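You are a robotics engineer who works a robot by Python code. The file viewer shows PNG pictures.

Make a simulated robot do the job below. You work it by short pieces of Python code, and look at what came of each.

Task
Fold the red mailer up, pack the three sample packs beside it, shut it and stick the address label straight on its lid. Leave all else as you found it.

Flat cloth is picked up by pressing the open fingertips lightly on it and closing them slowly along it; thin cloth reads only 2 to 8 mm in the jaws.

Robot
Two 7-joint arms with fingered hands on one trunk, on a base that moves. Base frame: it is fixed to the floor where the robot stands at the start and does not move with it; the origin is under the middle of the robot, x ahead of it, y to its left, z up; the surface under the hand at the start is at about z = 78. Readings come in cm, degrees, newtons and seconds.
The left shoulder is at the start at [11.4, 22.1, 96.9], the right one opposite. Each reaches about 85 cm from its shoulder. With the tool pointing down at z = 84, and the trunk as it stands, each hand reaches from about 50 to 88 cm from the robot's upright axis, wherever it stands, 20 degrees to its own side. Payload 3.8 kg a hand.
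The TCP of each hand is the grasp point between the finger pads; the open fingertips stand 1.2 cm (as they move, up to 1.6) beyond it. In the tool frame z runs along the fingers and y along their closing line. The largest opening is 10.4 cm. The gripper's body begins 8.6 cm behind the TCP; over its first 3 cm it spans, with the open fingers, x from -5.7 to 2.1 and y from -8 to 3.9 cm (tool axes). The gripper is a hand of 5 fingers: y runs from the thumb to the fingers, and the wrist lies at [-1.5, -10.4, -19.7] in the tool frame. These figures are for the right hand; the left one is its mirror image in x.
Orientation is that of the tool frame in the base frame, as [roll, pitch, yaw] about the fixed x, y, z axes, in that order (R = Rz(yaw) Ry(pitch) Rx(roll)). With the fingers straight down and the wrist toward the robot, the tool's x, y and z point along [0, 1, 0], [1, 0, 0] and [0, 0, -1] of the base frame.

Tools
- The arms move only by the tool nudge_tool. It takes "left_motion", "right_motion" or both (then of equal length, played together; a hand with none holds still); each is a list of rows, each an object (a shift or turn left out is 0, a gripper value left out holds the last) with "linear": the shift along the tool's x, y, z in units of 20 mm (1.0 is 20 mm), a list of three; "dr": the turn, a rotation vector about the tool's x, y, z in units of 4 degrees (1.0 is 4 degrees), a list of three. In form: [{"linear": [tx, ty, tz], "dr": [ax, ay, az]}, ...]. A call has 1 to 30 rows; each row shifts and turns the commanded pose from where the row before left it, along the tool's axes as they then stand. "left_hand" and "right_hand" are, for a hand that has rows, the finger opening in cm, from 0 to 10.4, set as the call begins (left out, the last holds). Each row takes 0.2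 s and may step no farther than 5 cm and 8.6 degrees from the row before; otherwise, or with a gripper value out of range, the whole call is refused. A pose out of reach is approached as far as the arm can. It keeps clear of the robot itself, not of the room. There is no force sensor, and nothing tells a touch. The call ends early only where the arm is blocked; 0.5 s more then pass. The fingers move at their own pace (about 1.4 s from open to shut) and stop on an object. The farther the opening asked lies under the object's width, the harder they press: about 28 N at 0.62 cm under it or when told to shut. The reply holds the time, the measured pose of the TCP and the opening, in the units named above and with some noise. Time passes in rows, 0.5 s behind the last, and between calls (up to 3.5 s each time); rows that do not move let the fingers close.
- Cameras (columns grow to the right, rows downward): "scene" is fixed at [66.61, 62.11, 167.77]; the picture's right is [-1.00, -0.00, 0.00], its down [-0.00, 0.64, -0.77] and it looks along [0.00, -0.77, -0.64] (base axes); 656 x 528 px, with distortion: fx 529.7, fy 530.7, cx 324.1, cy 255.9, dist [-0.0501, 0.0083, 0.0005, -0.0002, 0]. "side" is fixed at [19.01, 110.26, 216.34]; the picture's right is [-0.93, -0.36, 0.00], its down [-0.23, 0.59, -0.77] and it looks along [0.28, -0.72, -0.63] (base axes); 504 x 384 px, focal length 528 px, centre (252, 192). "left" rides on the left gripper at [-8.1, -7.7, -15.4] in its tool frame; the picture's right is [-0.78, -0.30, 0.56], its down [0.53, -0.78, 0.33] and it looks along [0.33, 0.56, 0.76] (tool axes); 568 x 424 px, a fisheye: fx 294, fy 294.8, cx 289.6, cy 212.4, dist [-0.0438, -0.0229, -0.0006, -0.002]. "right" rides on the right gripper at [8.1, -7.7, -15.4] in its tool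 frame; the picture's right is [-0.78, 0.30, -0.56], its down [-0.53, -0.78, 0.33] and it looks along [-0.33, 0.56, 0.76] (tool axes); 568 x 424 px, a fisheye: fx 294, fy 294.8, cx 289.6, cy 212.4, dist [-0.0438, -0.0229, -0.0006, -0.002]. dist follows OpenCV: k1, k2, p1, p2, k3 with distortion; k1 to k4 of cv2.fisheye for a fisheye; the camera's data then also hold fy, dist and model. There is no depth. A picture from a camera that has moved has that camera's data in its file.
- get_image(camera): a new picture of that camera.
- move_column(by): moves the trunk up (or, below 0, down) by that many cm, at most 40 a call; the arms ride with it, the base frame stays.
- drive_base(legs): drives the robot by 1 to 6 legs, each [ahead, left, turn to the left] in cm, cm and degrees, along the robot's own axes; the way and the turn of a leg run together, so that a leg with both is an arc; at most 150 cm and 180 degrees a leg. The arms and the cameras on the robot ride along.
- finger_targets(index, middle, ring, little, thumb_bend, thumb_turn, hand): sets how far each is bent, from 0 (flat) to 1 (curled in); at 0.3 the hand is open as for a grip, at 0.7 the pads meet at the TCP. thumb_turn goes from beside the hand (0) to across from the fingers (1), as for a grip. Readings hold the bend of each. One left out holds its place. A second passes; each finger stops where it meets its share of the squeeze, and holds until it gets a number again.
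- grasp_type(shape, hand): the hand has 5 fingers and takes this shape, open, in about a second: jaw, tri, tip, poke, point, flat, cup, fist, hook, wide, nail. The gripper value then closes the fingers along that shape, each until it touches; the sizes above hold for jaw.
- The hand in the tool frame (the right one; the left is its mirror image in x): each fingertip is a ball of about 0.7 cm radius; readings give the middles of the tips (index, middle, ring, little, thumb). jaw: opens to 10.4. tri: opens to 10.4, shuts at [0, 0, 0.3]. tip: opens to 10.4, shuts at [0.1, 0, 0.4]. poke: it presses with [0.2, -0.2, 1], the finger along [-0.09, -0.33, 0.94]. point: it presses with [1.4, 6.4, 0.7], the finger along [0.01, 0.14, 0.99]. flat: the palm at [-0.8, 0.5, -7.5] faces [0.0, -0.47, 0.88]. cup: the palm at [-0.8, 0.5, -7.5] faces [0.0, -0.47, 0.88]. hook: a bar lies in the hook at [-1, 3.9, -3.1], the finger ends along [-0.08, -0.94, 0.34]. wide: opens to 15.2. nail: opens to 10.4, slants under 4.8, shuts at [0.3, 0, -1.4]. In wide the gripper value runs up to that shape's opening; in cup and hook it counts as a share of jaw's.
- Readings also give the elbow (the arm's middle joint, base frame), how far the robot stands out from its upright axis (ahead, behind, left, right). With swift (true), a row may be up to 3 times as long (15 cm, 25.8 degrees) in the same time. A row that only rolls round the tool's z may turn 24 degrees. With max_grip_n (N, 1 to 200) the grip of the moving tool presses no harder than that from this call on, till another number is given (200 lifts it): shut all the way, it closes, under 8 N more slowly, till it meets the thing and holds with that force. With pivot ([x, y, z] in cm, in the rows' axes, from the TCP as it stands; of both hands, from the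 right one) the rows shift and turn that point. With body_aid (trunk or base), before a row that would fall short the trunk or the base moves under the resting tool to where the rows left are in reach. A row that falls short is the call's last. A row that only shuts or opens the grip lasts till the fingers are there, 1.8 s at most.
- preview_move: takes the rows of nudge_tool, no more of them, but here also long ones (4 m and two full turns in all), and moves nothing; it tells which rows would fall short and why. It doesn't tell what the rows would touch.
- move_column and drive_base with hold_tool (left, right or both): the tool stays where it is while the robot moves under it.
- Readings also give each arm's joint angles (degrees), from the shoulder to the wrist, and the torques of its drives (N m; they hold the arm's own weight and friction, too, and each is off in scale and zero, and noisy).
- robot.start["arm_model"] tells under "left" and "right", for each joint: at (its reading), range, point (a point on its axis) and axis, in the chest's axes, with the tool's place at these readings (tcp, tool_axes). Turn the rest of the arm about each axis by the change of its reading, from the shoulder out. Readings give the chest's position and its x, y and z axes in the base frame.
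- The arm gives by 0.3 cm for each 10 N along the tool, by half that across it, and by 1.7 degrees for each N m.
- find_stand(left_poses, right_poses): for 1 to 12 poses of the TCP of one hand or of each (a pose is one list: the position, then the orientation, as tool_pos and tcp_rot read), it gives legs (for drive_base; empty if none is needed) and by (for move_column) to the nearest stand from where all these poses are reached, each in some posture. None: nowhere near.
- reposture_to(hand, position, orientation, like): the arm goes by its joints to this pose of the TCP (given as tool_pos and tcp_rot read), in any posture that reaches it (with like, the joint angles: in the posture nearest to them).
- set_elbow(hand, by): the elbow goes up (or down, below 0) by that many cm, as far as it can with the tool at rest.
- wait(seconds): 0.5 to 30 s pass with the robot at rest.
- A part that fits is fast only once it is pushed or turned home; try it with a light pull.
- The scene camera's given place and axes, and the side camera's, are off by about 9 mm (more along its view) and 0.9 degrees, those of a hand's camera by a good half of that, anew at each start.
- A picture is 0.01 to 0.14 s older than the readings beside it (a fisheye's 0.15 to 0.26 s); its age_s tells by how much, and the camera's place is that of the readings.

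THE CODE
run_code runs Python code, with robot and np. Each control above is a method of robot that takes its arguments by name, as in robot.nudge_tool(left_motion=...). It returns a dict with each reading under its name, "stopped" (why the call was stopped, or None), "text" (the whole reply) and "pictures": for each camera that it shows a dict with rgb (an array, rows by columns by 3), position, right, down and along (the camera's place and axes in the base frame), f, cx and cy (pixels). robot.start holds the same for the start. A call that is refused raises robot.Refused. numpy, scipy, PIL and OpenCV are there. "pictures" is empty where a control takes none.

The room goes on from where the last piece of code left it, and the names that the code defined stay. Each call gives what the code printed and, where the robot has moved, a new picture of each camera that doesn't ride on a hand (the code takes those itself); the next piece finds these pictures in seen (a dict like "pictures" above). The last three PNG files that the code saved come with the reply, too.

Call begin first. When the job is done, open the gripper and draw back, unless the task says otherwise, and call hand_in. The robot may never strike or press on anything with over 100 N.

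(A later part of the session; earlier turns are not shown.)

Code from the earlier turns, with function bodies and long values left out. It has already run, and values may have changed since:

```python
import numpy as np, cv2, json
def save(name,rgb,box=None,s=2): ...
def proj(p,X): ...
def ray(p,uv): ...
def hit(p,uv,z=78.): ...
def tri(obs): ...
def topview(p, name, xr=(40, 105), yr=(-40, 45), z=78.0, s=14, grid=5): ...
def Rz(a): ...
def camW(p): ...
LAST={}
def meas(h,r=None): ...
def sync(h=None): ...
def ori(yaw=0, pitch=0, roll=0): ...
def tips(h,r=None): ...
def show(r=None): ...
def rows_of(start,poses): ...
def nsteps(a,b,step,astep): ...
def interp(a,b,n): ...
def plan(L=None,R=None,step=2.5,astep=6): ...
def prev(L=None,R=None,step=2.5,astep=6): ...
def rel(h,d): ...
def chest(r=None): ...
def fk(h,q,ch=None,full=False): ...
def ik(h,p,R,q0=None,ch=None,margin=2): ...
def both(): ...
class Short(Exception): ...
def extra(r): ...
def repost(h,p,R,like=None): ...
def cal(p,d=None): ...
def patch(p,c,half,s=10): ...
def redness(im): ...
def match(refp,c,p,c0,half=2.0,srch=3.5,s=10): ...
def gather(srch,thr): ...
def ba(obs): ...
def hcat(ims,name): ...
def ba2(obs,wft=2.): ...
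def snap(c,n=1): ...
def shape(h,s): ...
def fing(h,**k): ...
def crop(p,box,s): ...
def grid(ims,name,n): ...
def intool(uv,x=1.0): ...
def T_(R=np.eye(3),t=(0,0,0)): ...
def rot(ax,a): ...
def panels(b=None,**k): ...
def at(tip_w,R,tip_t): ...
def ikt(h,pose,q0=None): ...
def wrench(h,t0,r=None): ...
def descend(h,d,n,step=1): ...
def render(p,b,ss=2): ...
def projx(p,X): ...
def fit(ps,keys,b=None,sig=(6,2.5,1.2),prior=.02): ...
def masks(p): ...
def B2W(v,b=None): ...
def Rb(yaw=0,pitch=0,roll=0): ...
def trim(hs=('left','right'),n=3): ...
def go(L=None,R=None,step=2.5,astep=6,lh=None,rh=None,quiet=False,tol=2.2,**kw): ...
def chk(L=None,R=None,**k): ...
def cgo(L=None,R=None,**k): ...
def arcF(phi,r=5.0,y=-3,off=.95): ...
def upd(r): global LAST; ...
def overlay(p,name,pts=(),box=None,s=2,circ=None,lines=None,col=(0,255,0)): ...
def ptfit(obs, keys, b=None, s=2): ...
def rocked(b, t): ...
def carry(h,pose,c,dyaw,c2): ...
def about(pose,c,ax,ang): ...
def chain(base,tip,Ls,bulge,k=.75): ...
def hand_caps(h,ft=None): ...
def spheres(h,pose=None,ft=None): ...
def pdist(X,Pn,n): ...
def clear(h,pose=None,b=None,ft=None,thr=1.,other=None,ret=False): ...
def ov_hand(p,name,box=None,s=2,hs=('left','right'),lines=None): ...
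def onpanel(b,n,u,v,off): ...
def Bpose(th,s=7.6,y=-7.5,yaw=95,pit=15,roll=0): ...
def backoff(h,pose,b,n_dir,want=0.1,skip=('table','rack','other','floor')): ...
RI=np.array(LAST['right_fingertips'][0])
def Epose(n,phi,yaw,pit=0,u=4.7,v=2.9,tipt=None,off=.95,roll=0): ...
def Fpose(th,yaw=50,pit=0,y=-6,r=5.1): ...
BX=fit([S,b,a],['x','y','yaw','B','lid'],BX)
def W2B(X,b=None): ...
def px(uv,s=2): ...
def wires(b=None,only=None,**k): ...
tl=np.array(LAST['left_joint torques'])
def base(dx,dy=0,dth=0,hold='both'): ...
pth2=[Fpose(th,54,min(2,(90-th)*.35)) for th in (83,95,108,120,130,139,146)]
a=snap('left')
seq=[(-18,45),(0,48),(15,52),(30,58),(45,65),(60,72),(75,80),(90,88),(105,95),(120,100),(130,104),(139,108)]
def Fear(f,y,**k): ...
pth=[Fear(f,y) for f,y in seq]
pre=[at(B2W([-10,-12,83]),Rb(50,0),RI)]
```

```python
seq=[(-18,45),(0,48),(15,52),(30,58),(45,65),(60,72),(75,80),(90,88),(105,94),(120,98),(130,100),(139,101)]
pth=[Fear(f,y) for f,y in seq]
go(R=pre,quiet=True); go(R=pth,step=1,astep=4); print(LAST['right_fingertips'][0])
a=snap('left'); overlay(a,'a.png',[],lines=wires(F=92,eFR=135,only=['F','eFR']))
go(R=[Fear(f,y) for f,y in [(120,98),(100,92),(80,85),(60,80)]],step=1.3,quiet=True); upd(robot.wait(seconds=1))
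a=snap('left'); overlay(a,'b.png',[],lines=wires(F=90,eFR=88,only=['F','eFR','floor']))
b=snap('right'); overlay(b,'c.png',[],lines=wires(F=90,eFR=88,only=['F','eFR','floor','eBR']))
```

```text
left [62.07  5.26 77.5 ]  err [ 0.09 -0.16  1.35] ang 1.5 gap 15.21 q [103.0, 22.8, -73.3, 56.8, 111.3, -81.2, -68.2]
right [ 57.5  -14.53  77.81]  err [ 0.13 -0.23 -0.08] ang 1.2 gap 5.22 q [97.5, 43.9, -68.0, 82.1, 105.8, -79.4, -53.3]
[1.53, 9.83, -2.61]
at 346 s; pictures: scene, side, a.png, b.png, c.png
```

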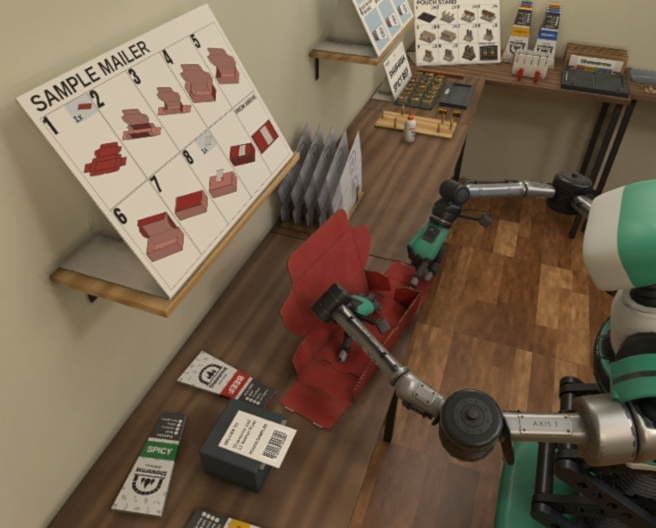

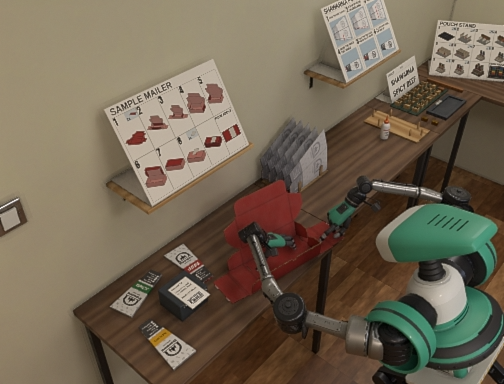

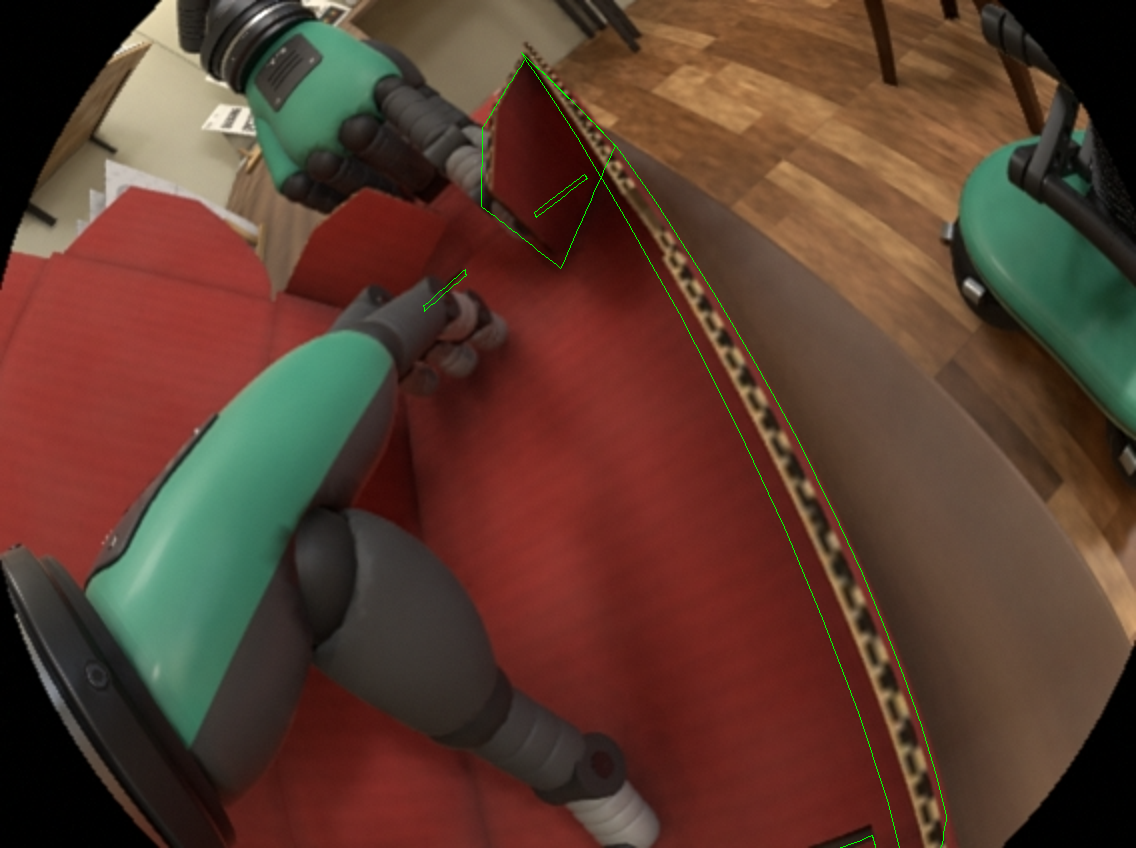

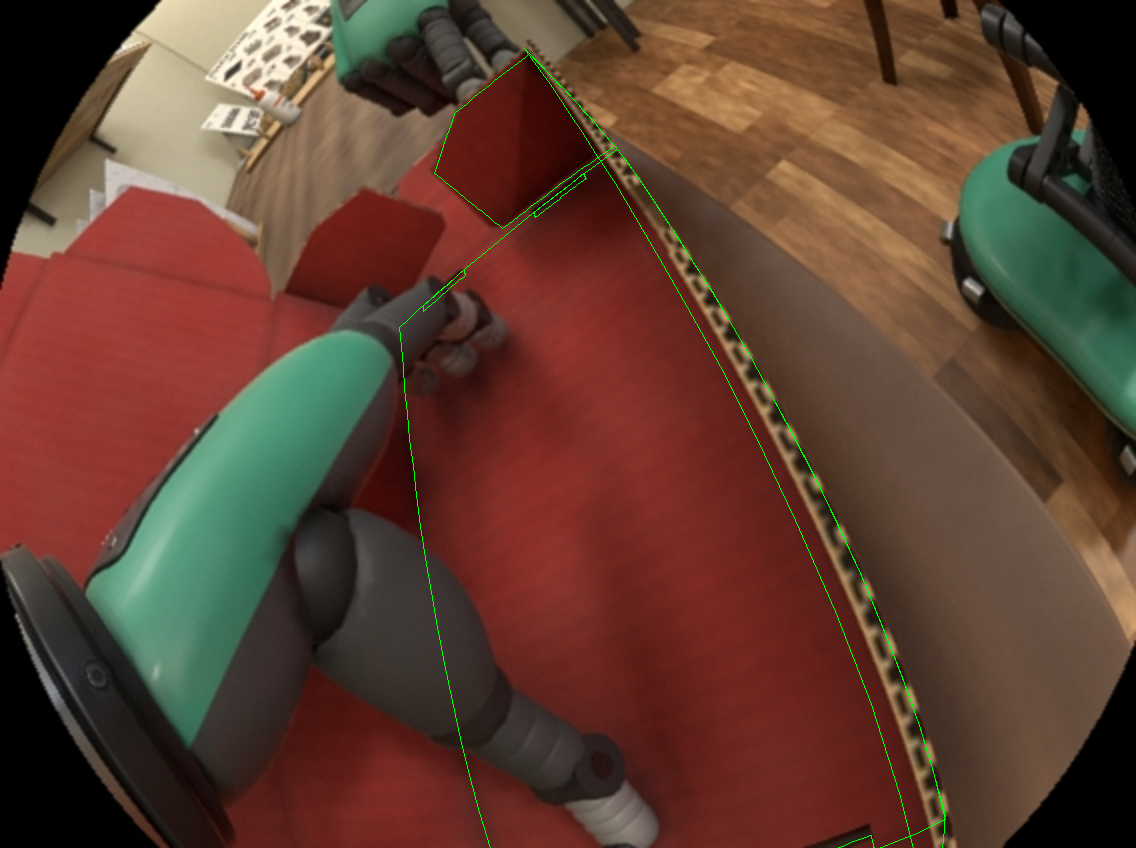

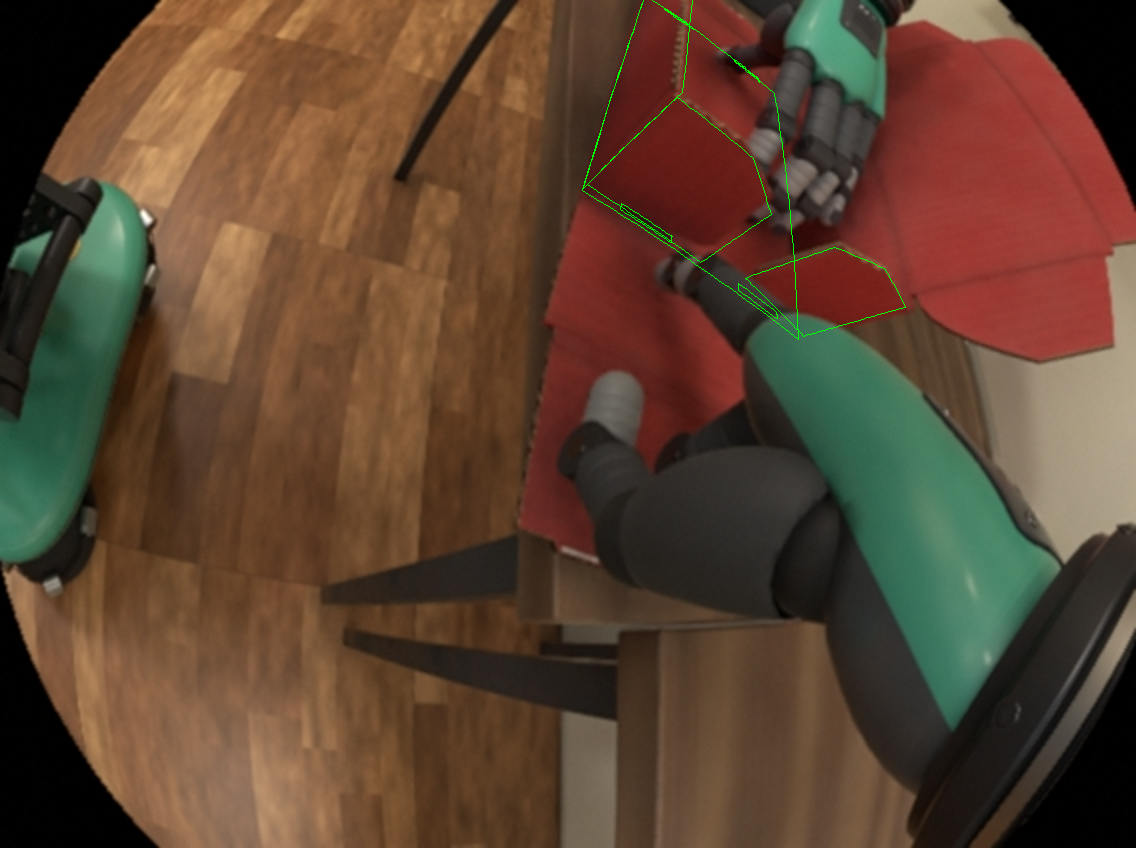

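```python
BX.update(F=90,eFR=88,eBR=78)
cgo(R=[at(B2W([-5,-20,84]),Rb(70,0),RI),at([47.5,-21,84],ori(45,8),RI)],quiet=True)
go(L=[(B2W([1,1.5,78.6]),Rb(-88,0))],step=.8,quiet=True)
cgo(L=[(B2W([-.5,8.5,78.8]),Rb(-88,0))],step=1.5,quiet=True)
go(L=[(B2W([-.5,8.5,76.25]),Rb(-88,0))],step=.5)
S=snap('scene'); b=snap('right'); a=snap('left')
B1=fit([S,b,a],['x','y','yaw'],BX)
overlay(a,'a.png',[],lines=wires());overlay(b,'b.png',[],lines=wires())
print(panels()['iR'])
topview(b,'c.png',(44,62),(-28,-8),z=78.1,s=45,grid=2)
```

```text
left [61.97 12.58 77.34]  err [0.05 0.   1.09] ang 1.0 gap 15.21 q [102.1, 30.8, -71.5, 58.8, 112.1, -85.5, -73.0]
right [ 41.59 -28.32  80.07]  err [-0.24 -0.07 -0.01] ang 0.2 gap 5.06 q [89.4, 107.3, -68.4, 133.3, 113.2, -43.6, -26.5]
{'x': 60.93, 'y': 4.33, 'yaw': -11.03} cost 9419
[[ 50.64 -14.05  78.13]
 [ 49.68 -20.18  78.13]
 [ 61.24 -22.55  78.13]
 [ 62.78 -16.54  78.13]
 [ 50.64 -14.05  78.13]]
at 354 s; pictures: scene, side, a.png, b.png, c.png
```

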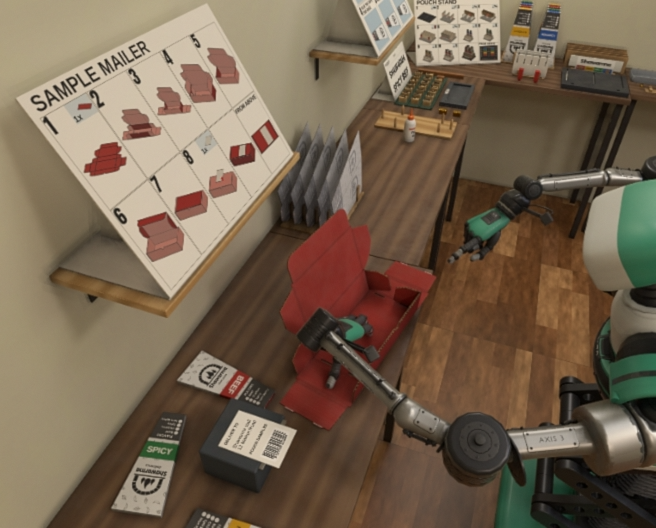

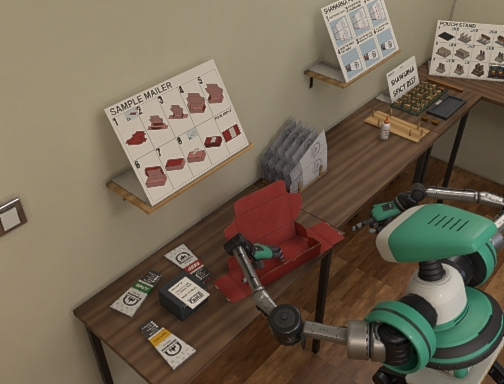

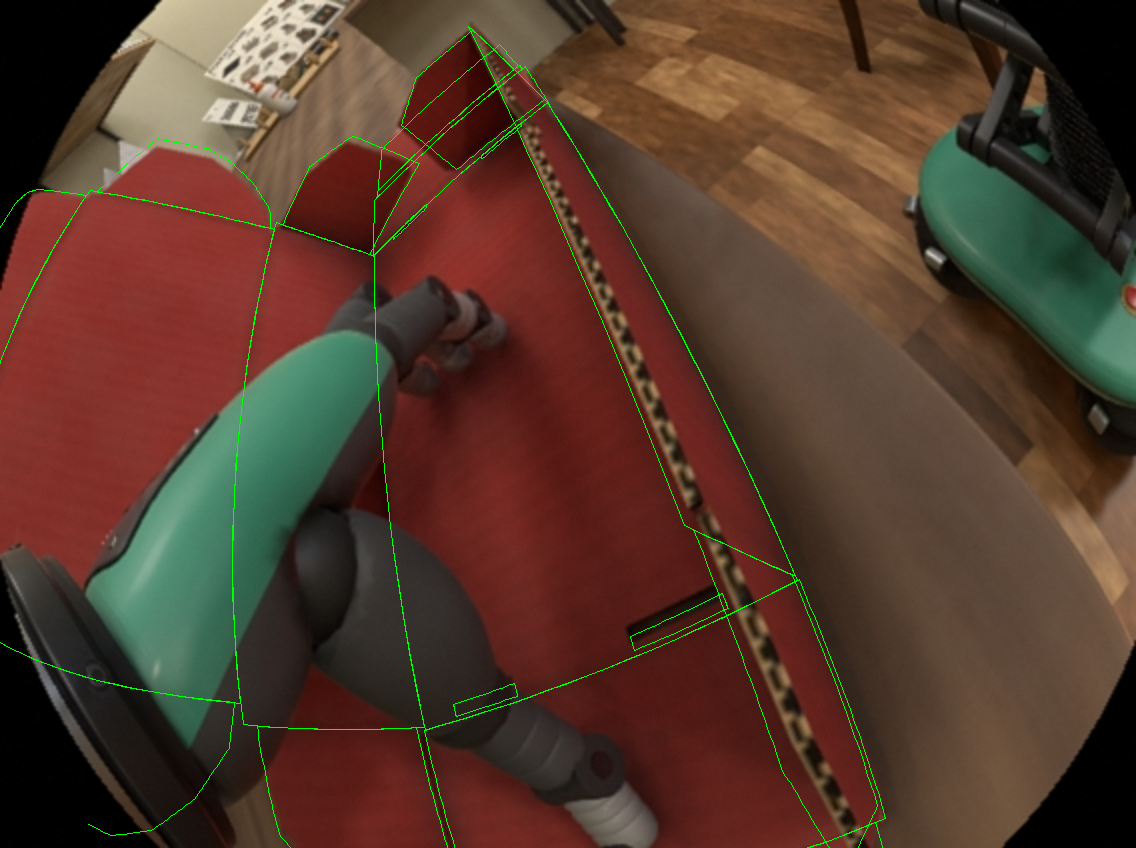

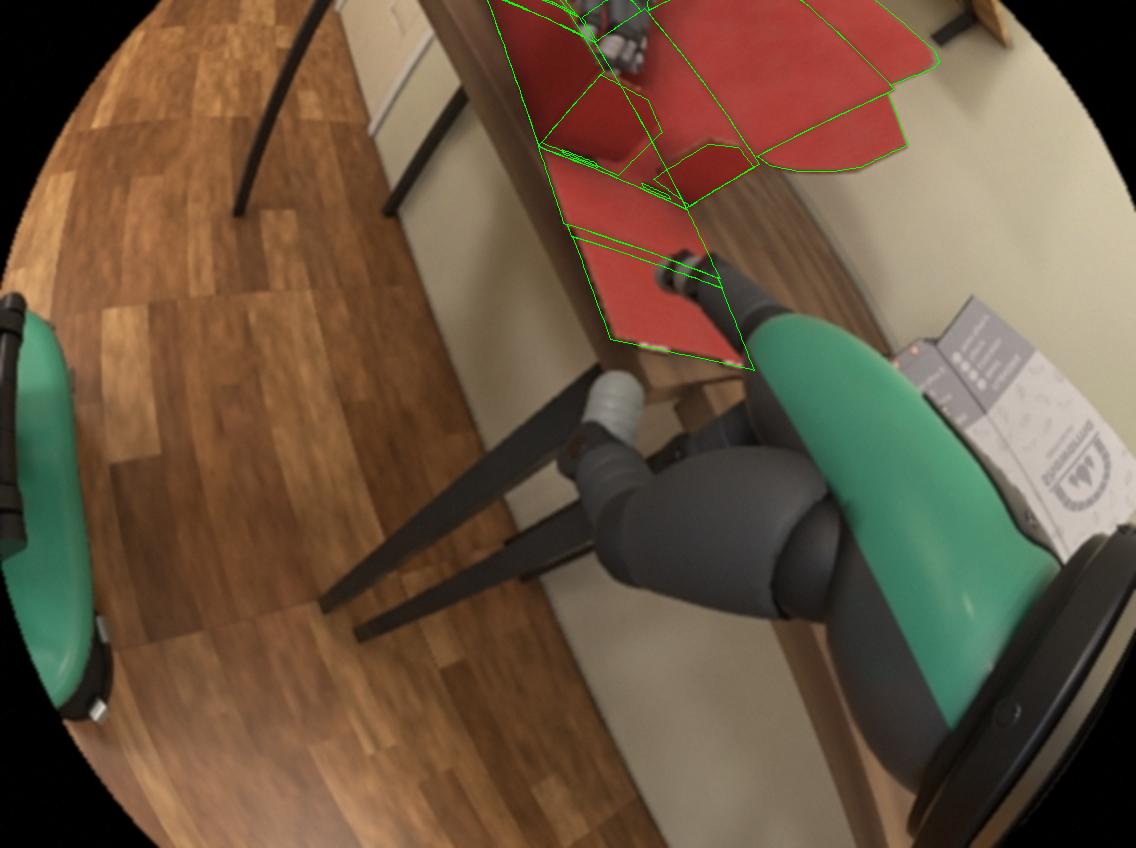

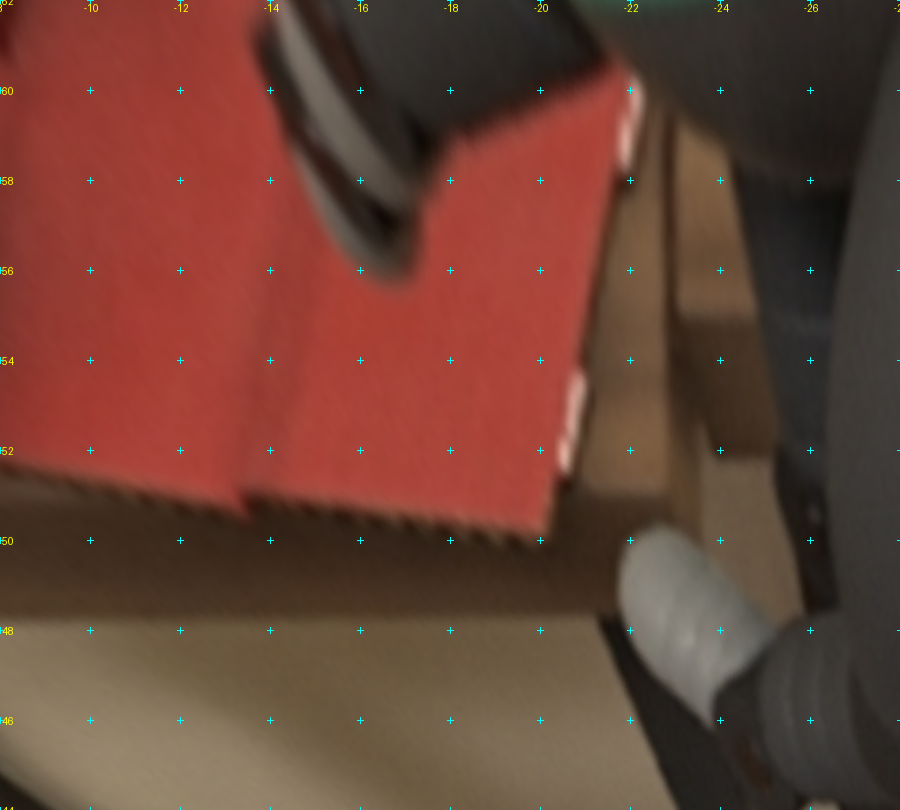

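```python
R45=ori(42,8); RI=np.array(LAST['right_fingertips'][0]); print(RI)
pth=[at([48,-21.6,76.3],R45,RI),at([49.6,-20.2,76.2],R45,RI),at([50.2,-19.6,76.4],R45,RI)]
cgo(R=pth,step=1.2); print(tips('right')[0])
cgo(R=[at([50.25,-19.5,78.2],R45,RI),at([50.5,-19.3,79.0],R45,RI)],step=.5); print(tips('right')[0])
b=snap('right'); save('a.png',b['rgb'])
```

```text
[ 1.14  9.58 -2.49]
left [62.01 12.57 77.41]  err [ 0.09 -0.    1.16] ang 1.3 gap 15.21 q [103.1, 31.1, -73.0, 58.9, 113.5, -85.0, -73.3]
right [ 44.22 -26.7   72.53]  err [ 0.05 -0.14 -0.07] ang 0.2 gap 5.06 q [82.2, 98.6, -74.3, 130.2, 96.7, -33.0, -17.1]
[ 50.22 -19.72  76.34]
left [62.   12.53 77.41]  err [ 0.08 -0.05  1.16] ang 1.3 gap 15.21 q [103.0, 31.1, -73.0, 59.0, 113.5, -84.9, -73.3]
right [ 44.37 -26.44  75.12]  err [-0.1  -0.17 -0.08] ang 0.3 gap 5.06 q [84.0, 99.1, -71.1, 131.2, 98.6, -36.8, -15.5]
[ 50.4  -19.39  78.86]
at 358 s; pictures: scene, side, a.png
```

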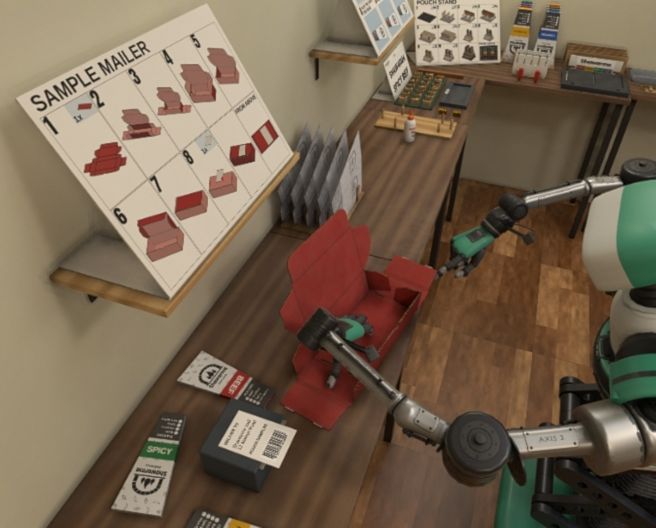

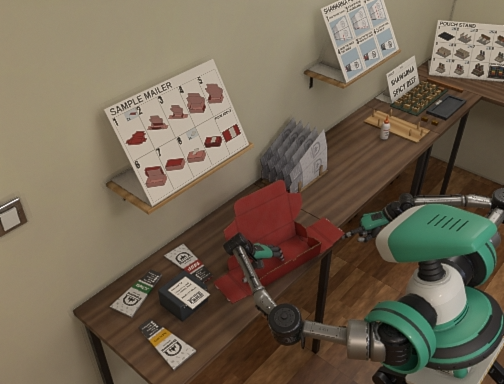

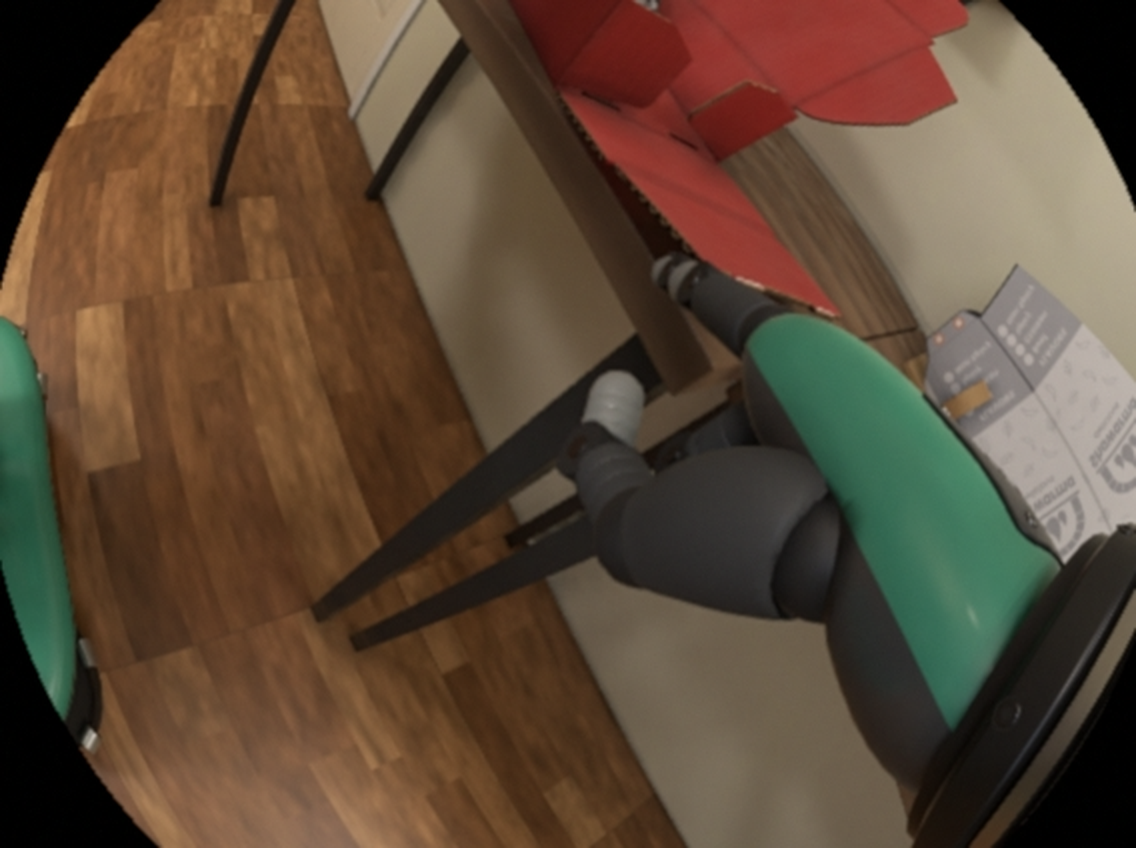

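```python
def Opose(al,side='R',r=5.4,x=-1,yaw=85,pit=8,tipt=None,off=.95,b=None):
    s=1 if side=='L' else -1
    return at(onpanel({**(b or BX),'o'+side:al},'o'+side,r,-s*x,-off),Rb(yaw,pit),RI if tipt is None else tipt)
pth=[at(B2W([-4,-24,79.9]),Rb(60,8),RI),at(B2W([-2,-21.5,80.8]),Rb(72,8),RI),Opose(42,yaw=80),Opose(55),Opose(68),Opose(80),Opose(91)]
for p_,al in zip(pth,(12,22,42,55,68,80,90)): print(np.round(W2B(p_[0]+p_[1]@RI),1),clear('right',p_,{**BX,'oR':al}))
cgo(R=pth,step=.9,astep=4); print(LAST['right_fingertips'][0])
S=snap('scene'); b=snap('right'); a=snap('left')
overlay(a,'a.png',[],lines=wires(oR=90,eBR=90));overlay(b,'b.png',[],lines=wires(oR=90,eBR=90))
```

```text
[ -4.  -24.   79.9] {'iR': (-0.8, 'idx3')}
[ -2.  -21.5  80.8] {'iR': (-1.0, 'idx2')}
[ -1.  -17.2  81. ] {'oR': (-0.0, 'idx3'), 'sR': (-0.2, 'idx2'), 'iR': (-0.2, 'idx2')}
[ -1.  -16.5  82. ] {'oR': (0.0, 'idx3'), 'sR': (0.2, 'idx3'), 'iR': (0.3, 'idx2')}
[ -1.  -15.5  82.8] {'oR': (0.0, 'idx3'), 'sR': (0.4, 'idx3'), 'iR': (0.7, 'idx3')}
[ -1.  -14.5  83.3] {'eFR': (0.8, 'idx3'), 'oR': (0.0, 'idx3'), 'sR': (0.5, 'idx3'), 'iR': (0.9, 'idx3')}
[ -1.  -13.5  83.5] {'eFR': (-0.0, 'idx3'), 'oR': (-0.1, 'idx3'), 'sR': (0.4, 'idx3')}
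left [61.98 12.37 77.5 ]  err [ 0.06 -0.21  1.25] ang 1.6 gap 15.19 q [103.0, 31.2, -72.9, 59.0, 113.7, -84.9, -73.3]
right [ 55.25 -18.28  79.76]  err [-0.25 -0.36  0.01] ang 0.6 gap 5.05 q [95.7, 61.4, -68.3, 96.4, 114.3, -64.5, -46.1]
[1.07, 9.66, -2.65]
at 364 s; pictures: scene, side, a.png, b.png
```

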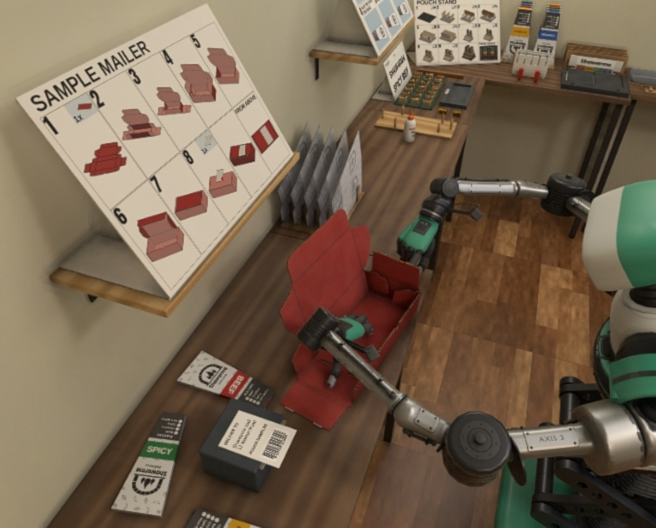

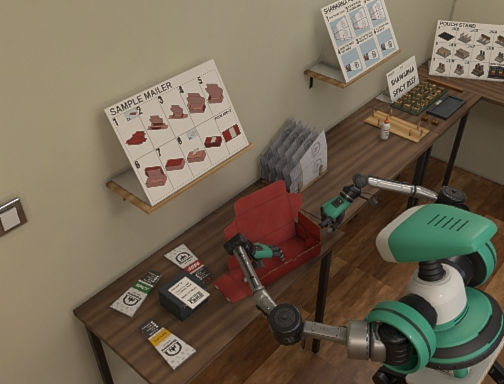

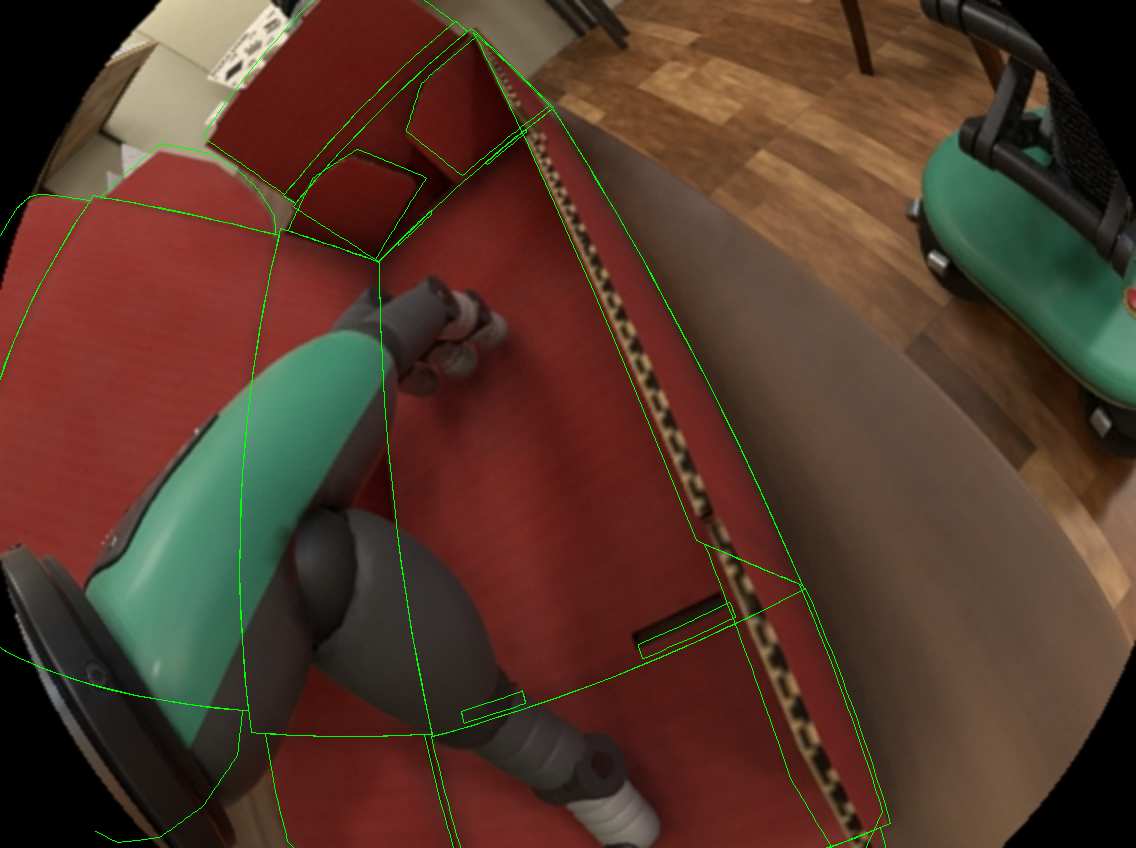

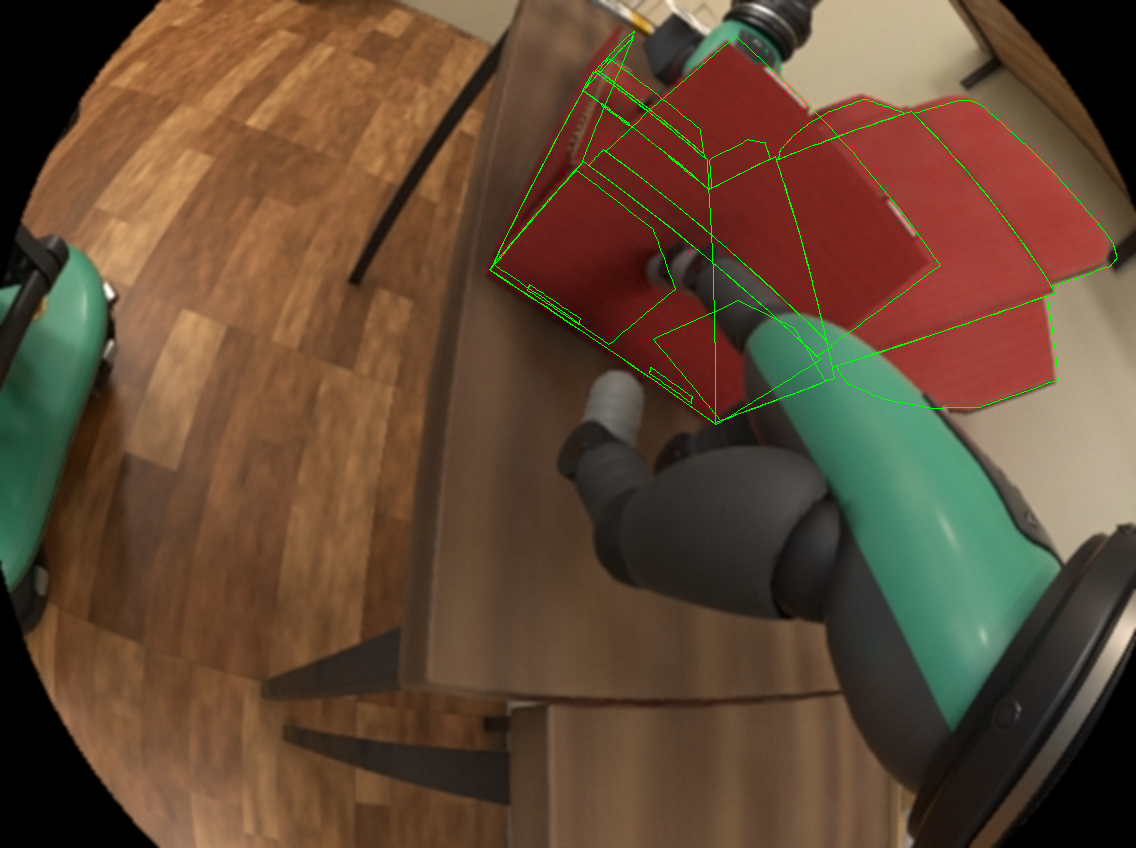

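```python
def Ipose(al,b1,b2,side='R',r=4.4,x=-1,yaw=85,pit=8,tipt=None,off=.95):
    s=1 if side=='L' else -1; b={**BX,'o'+side:al,'s'+side:b1,'i'+side:b2}
    return at(onpanel(b,'i'+side,r,-s*x,-off),Rb(yaw,pit),RI if tipt is None else tipt),b
st=[(78,3,3,1.5,8),(74,4,4,4.4,8),(76,14,10,4.4,6),(81,22,17,4.4,0),(84,30,25,4.4,-6),(83,39,32,4.4,-12),(80,47,40,4.4,-18),(74,55,47,4.4,-22)]
pth=[]
for al,b1,b2,r_,pit in st:
    p_,b_=Ipose(al,b1,b2,r=r_,pit=pit); pth.append(p_); print(np.round(W2B(p_[0]+p_[1]@RI),1),clear('right',p_,b_))
cgo(R=pth,step=1,astep=4); print(LAST['right_fingertips'][0])
S=snap('scene'); b=snap('right'); a=snap('left')
overlay(a,'a.png',[],lines=wires(b_));overlay(b,'b.png',[],lines=wires(b_)); overlay(S,'c.png',[],(260,190,470,440),4)
```

```text
[ -1.  -15.2  86.6] {'sR': (1.0, 'idx3'), 'iR': (-0.0, 'idx3')}
[ -1.  -16.1  89.3] {'iR': (-0.0, 'idx3')}
[ -1.  -14.3  89.7] {'iR': (0.0, 'idx3')}
[ -1.  -12.   89.6] {'iR': (0.1, 'idx3')}
[ -1.  -10.2  88.9] {'iR': (0.1, 'idx3')}
[-1.  -9.4 88. ] {'iR': (0.1, 'idx3')}
[-1.  -9.1 87. ] {'iR': (0.2, 'idx3')}
[-1.  -9.5 86.2] {'iR': (0.2, 'idx3')}
left [61.96 12.53 77.4 ]  err [ 0.04 -0.05  1.15] ang 1.5 gap 15.16 q [102.7, 30.9, -73.0, 58.6, 113.6, -84.7, -73.5]
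right [ 55.94 -14.54  87.63]  err [-0.15  0.15  0.15] ang 0.5 gap 4.96 q [117.4, 37.9, -77.4, 82.6, 99.8, -92.8, -26.6]
[1.08, 9.39, -2.19]
at 368 s; pictures: scene, side, a.png, b.png, c.png
```

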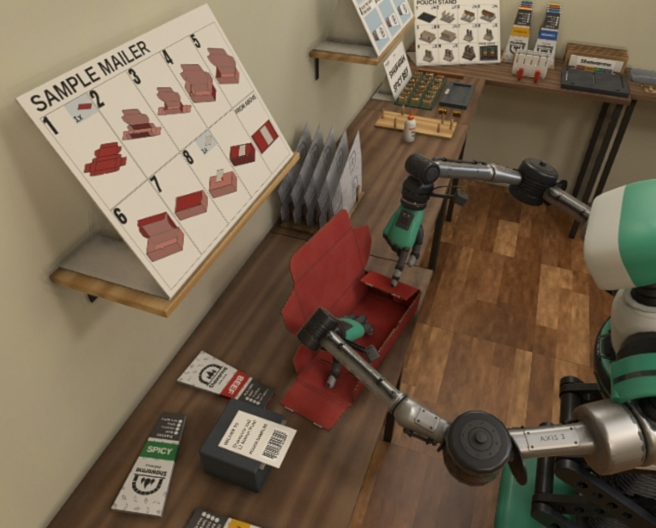

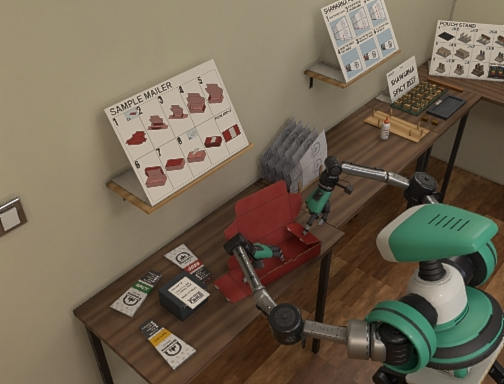

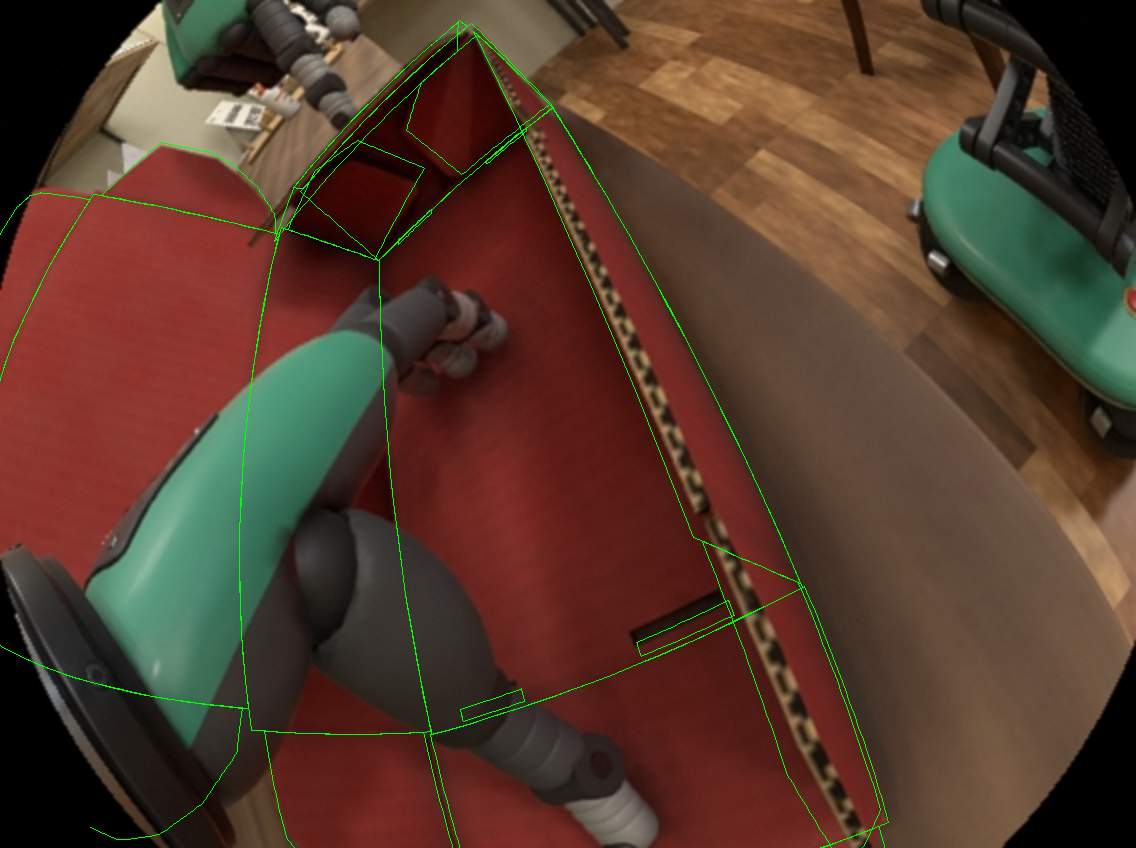

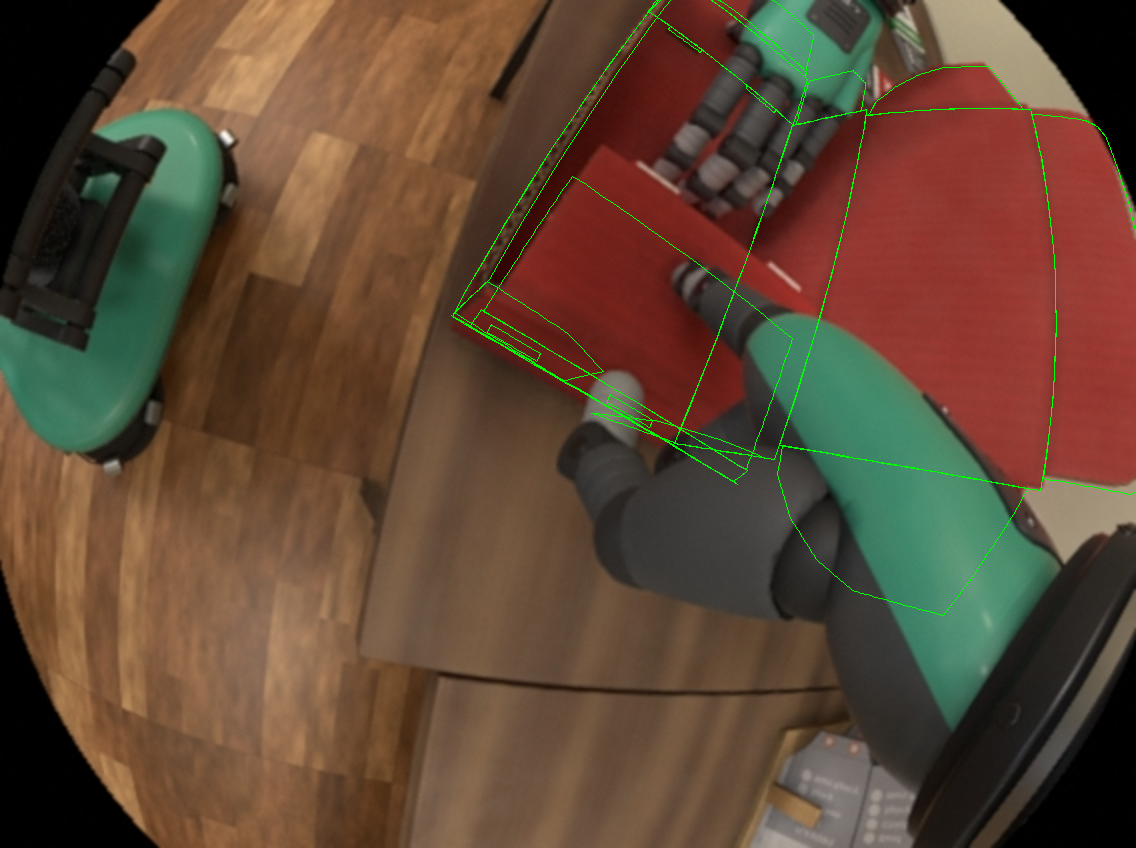

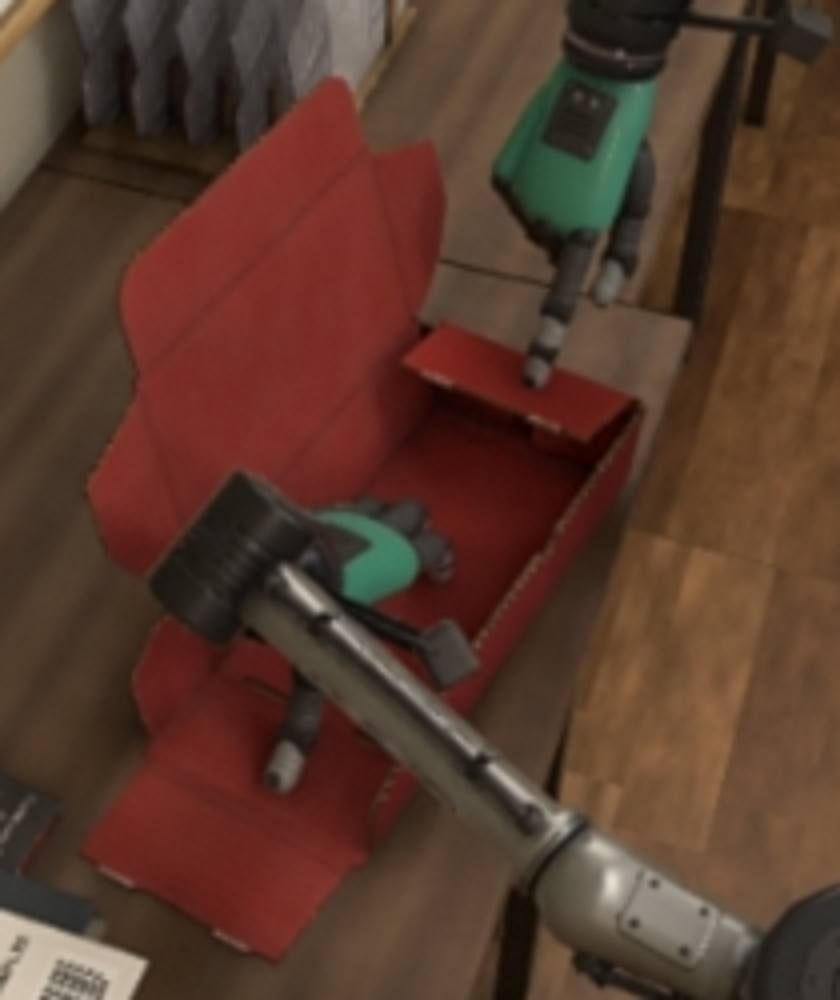

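```python
def cp(uv,box,s): return (np.array(uv)/s+np.array(box[:2]))*2   # crop pixel -> 2x pixel
bx=(260,190)
print(tri([(S,px(cp((587,441),bx,4))),(b,px((603,146)))]))
B1=ptfit([(S,cp((403,362),bx,4),'iR',('v',2)),(S,cp((587,441),bx,4),'iR',('v',1)),(b,(603,146),'iR',('v',1)),(a,(250,244),'iR',('v',2)),(S,cp((638,400),bx,4),'sR',('v',1))],['oR','sR','iR'],{**BX,'oR':85,'sR':45,'iR':40})
print(W2B(tips('right')[0]))
overlay(S,'c.png',[],(260,190,470,440),4,lines=wires(B1,only=['oR','sR','iR','F','B']))
```

```text
(array([53.77, -0.99, 86.38]), [0.4210994743570507, 1.2505863451713455])
{'oR': 84.4, 'sR': 66.91, 'iR': 13.15} [ 0.  -0.5  0.5 -0.8 -2.1 -1.9  0.3 -0.1 -0.1 -0.1]
[-1.13 -9.67 86.22]
at 368 s; pictures: c.png
```

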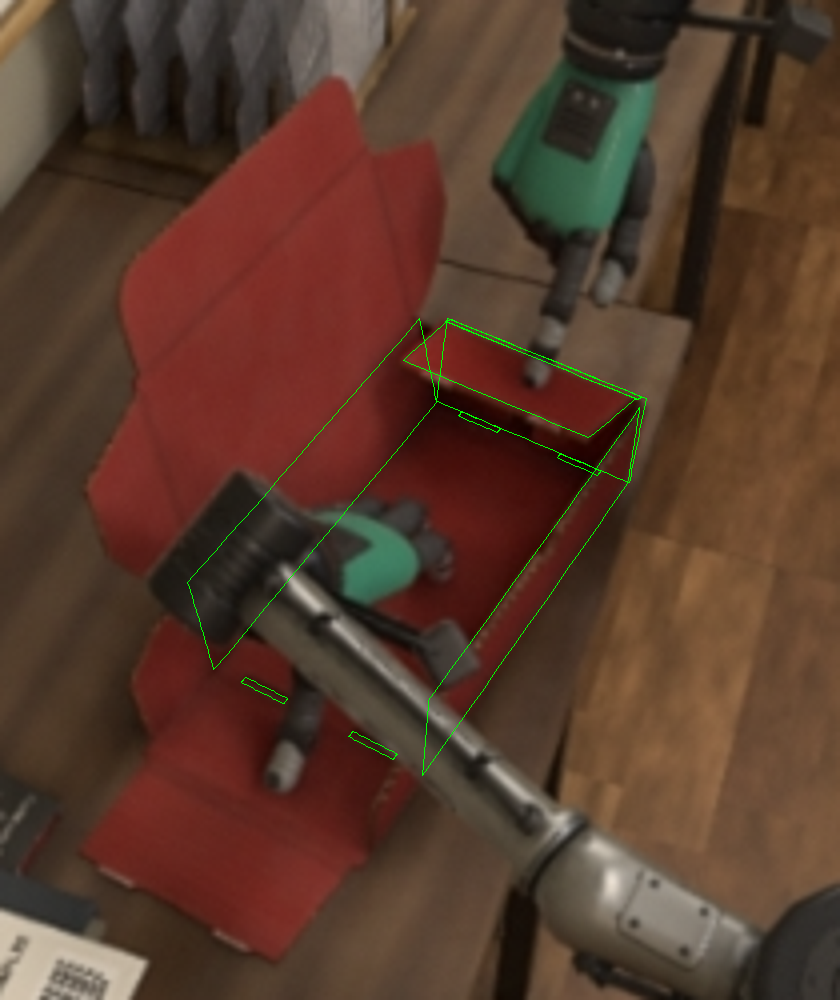

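```python
pth=[at(B2W([-1,-8,86.3]),Rb(85,-22),RI),at(B2W([-1,-7.5,85.3]),Rb(85,-27),RI),at(B2W([-1,-7.6,84.0]),Rb(85,-33),RI)]
print(clear('right',pth[-1],{**B1,'oR':82,'sR':70,'iR':48}))
cgo(R=pth,step=.7,astep=3); print(LAST['right_fingertips'][0])
S=snap('scene'); b=snap('right'); a=snap('left')
save('a.png',a['rgb']);save('b.png',b['rgb']); overlay(S,'c.png',[],(260,190,470,440),4,lines=wires(oR=82,sR=70,iR=48,only=['oR','sR','iR']))
```

```text
{'iR': (-0.2, 'idx3')}
left [61.95 12.52 77.36]  err [ 0.03 -0.06  1.11] ang 1.3 gap 15.19 q [102.7, 30.8, -73.1, 58.6, 113.5, -84.8, -73.5]
right [ 56.38 -12.36  87.19]  err [-0.22  0.06  0.06] ang 1.0 gap 5.16 q [119.7, 27.3, -81.4, 74.4, 96.1, -99.6, -25.1]
[1.12, 9.69, -2.42]
at 370 s; pictures: scene, side, a.png, b.png, c.png
```

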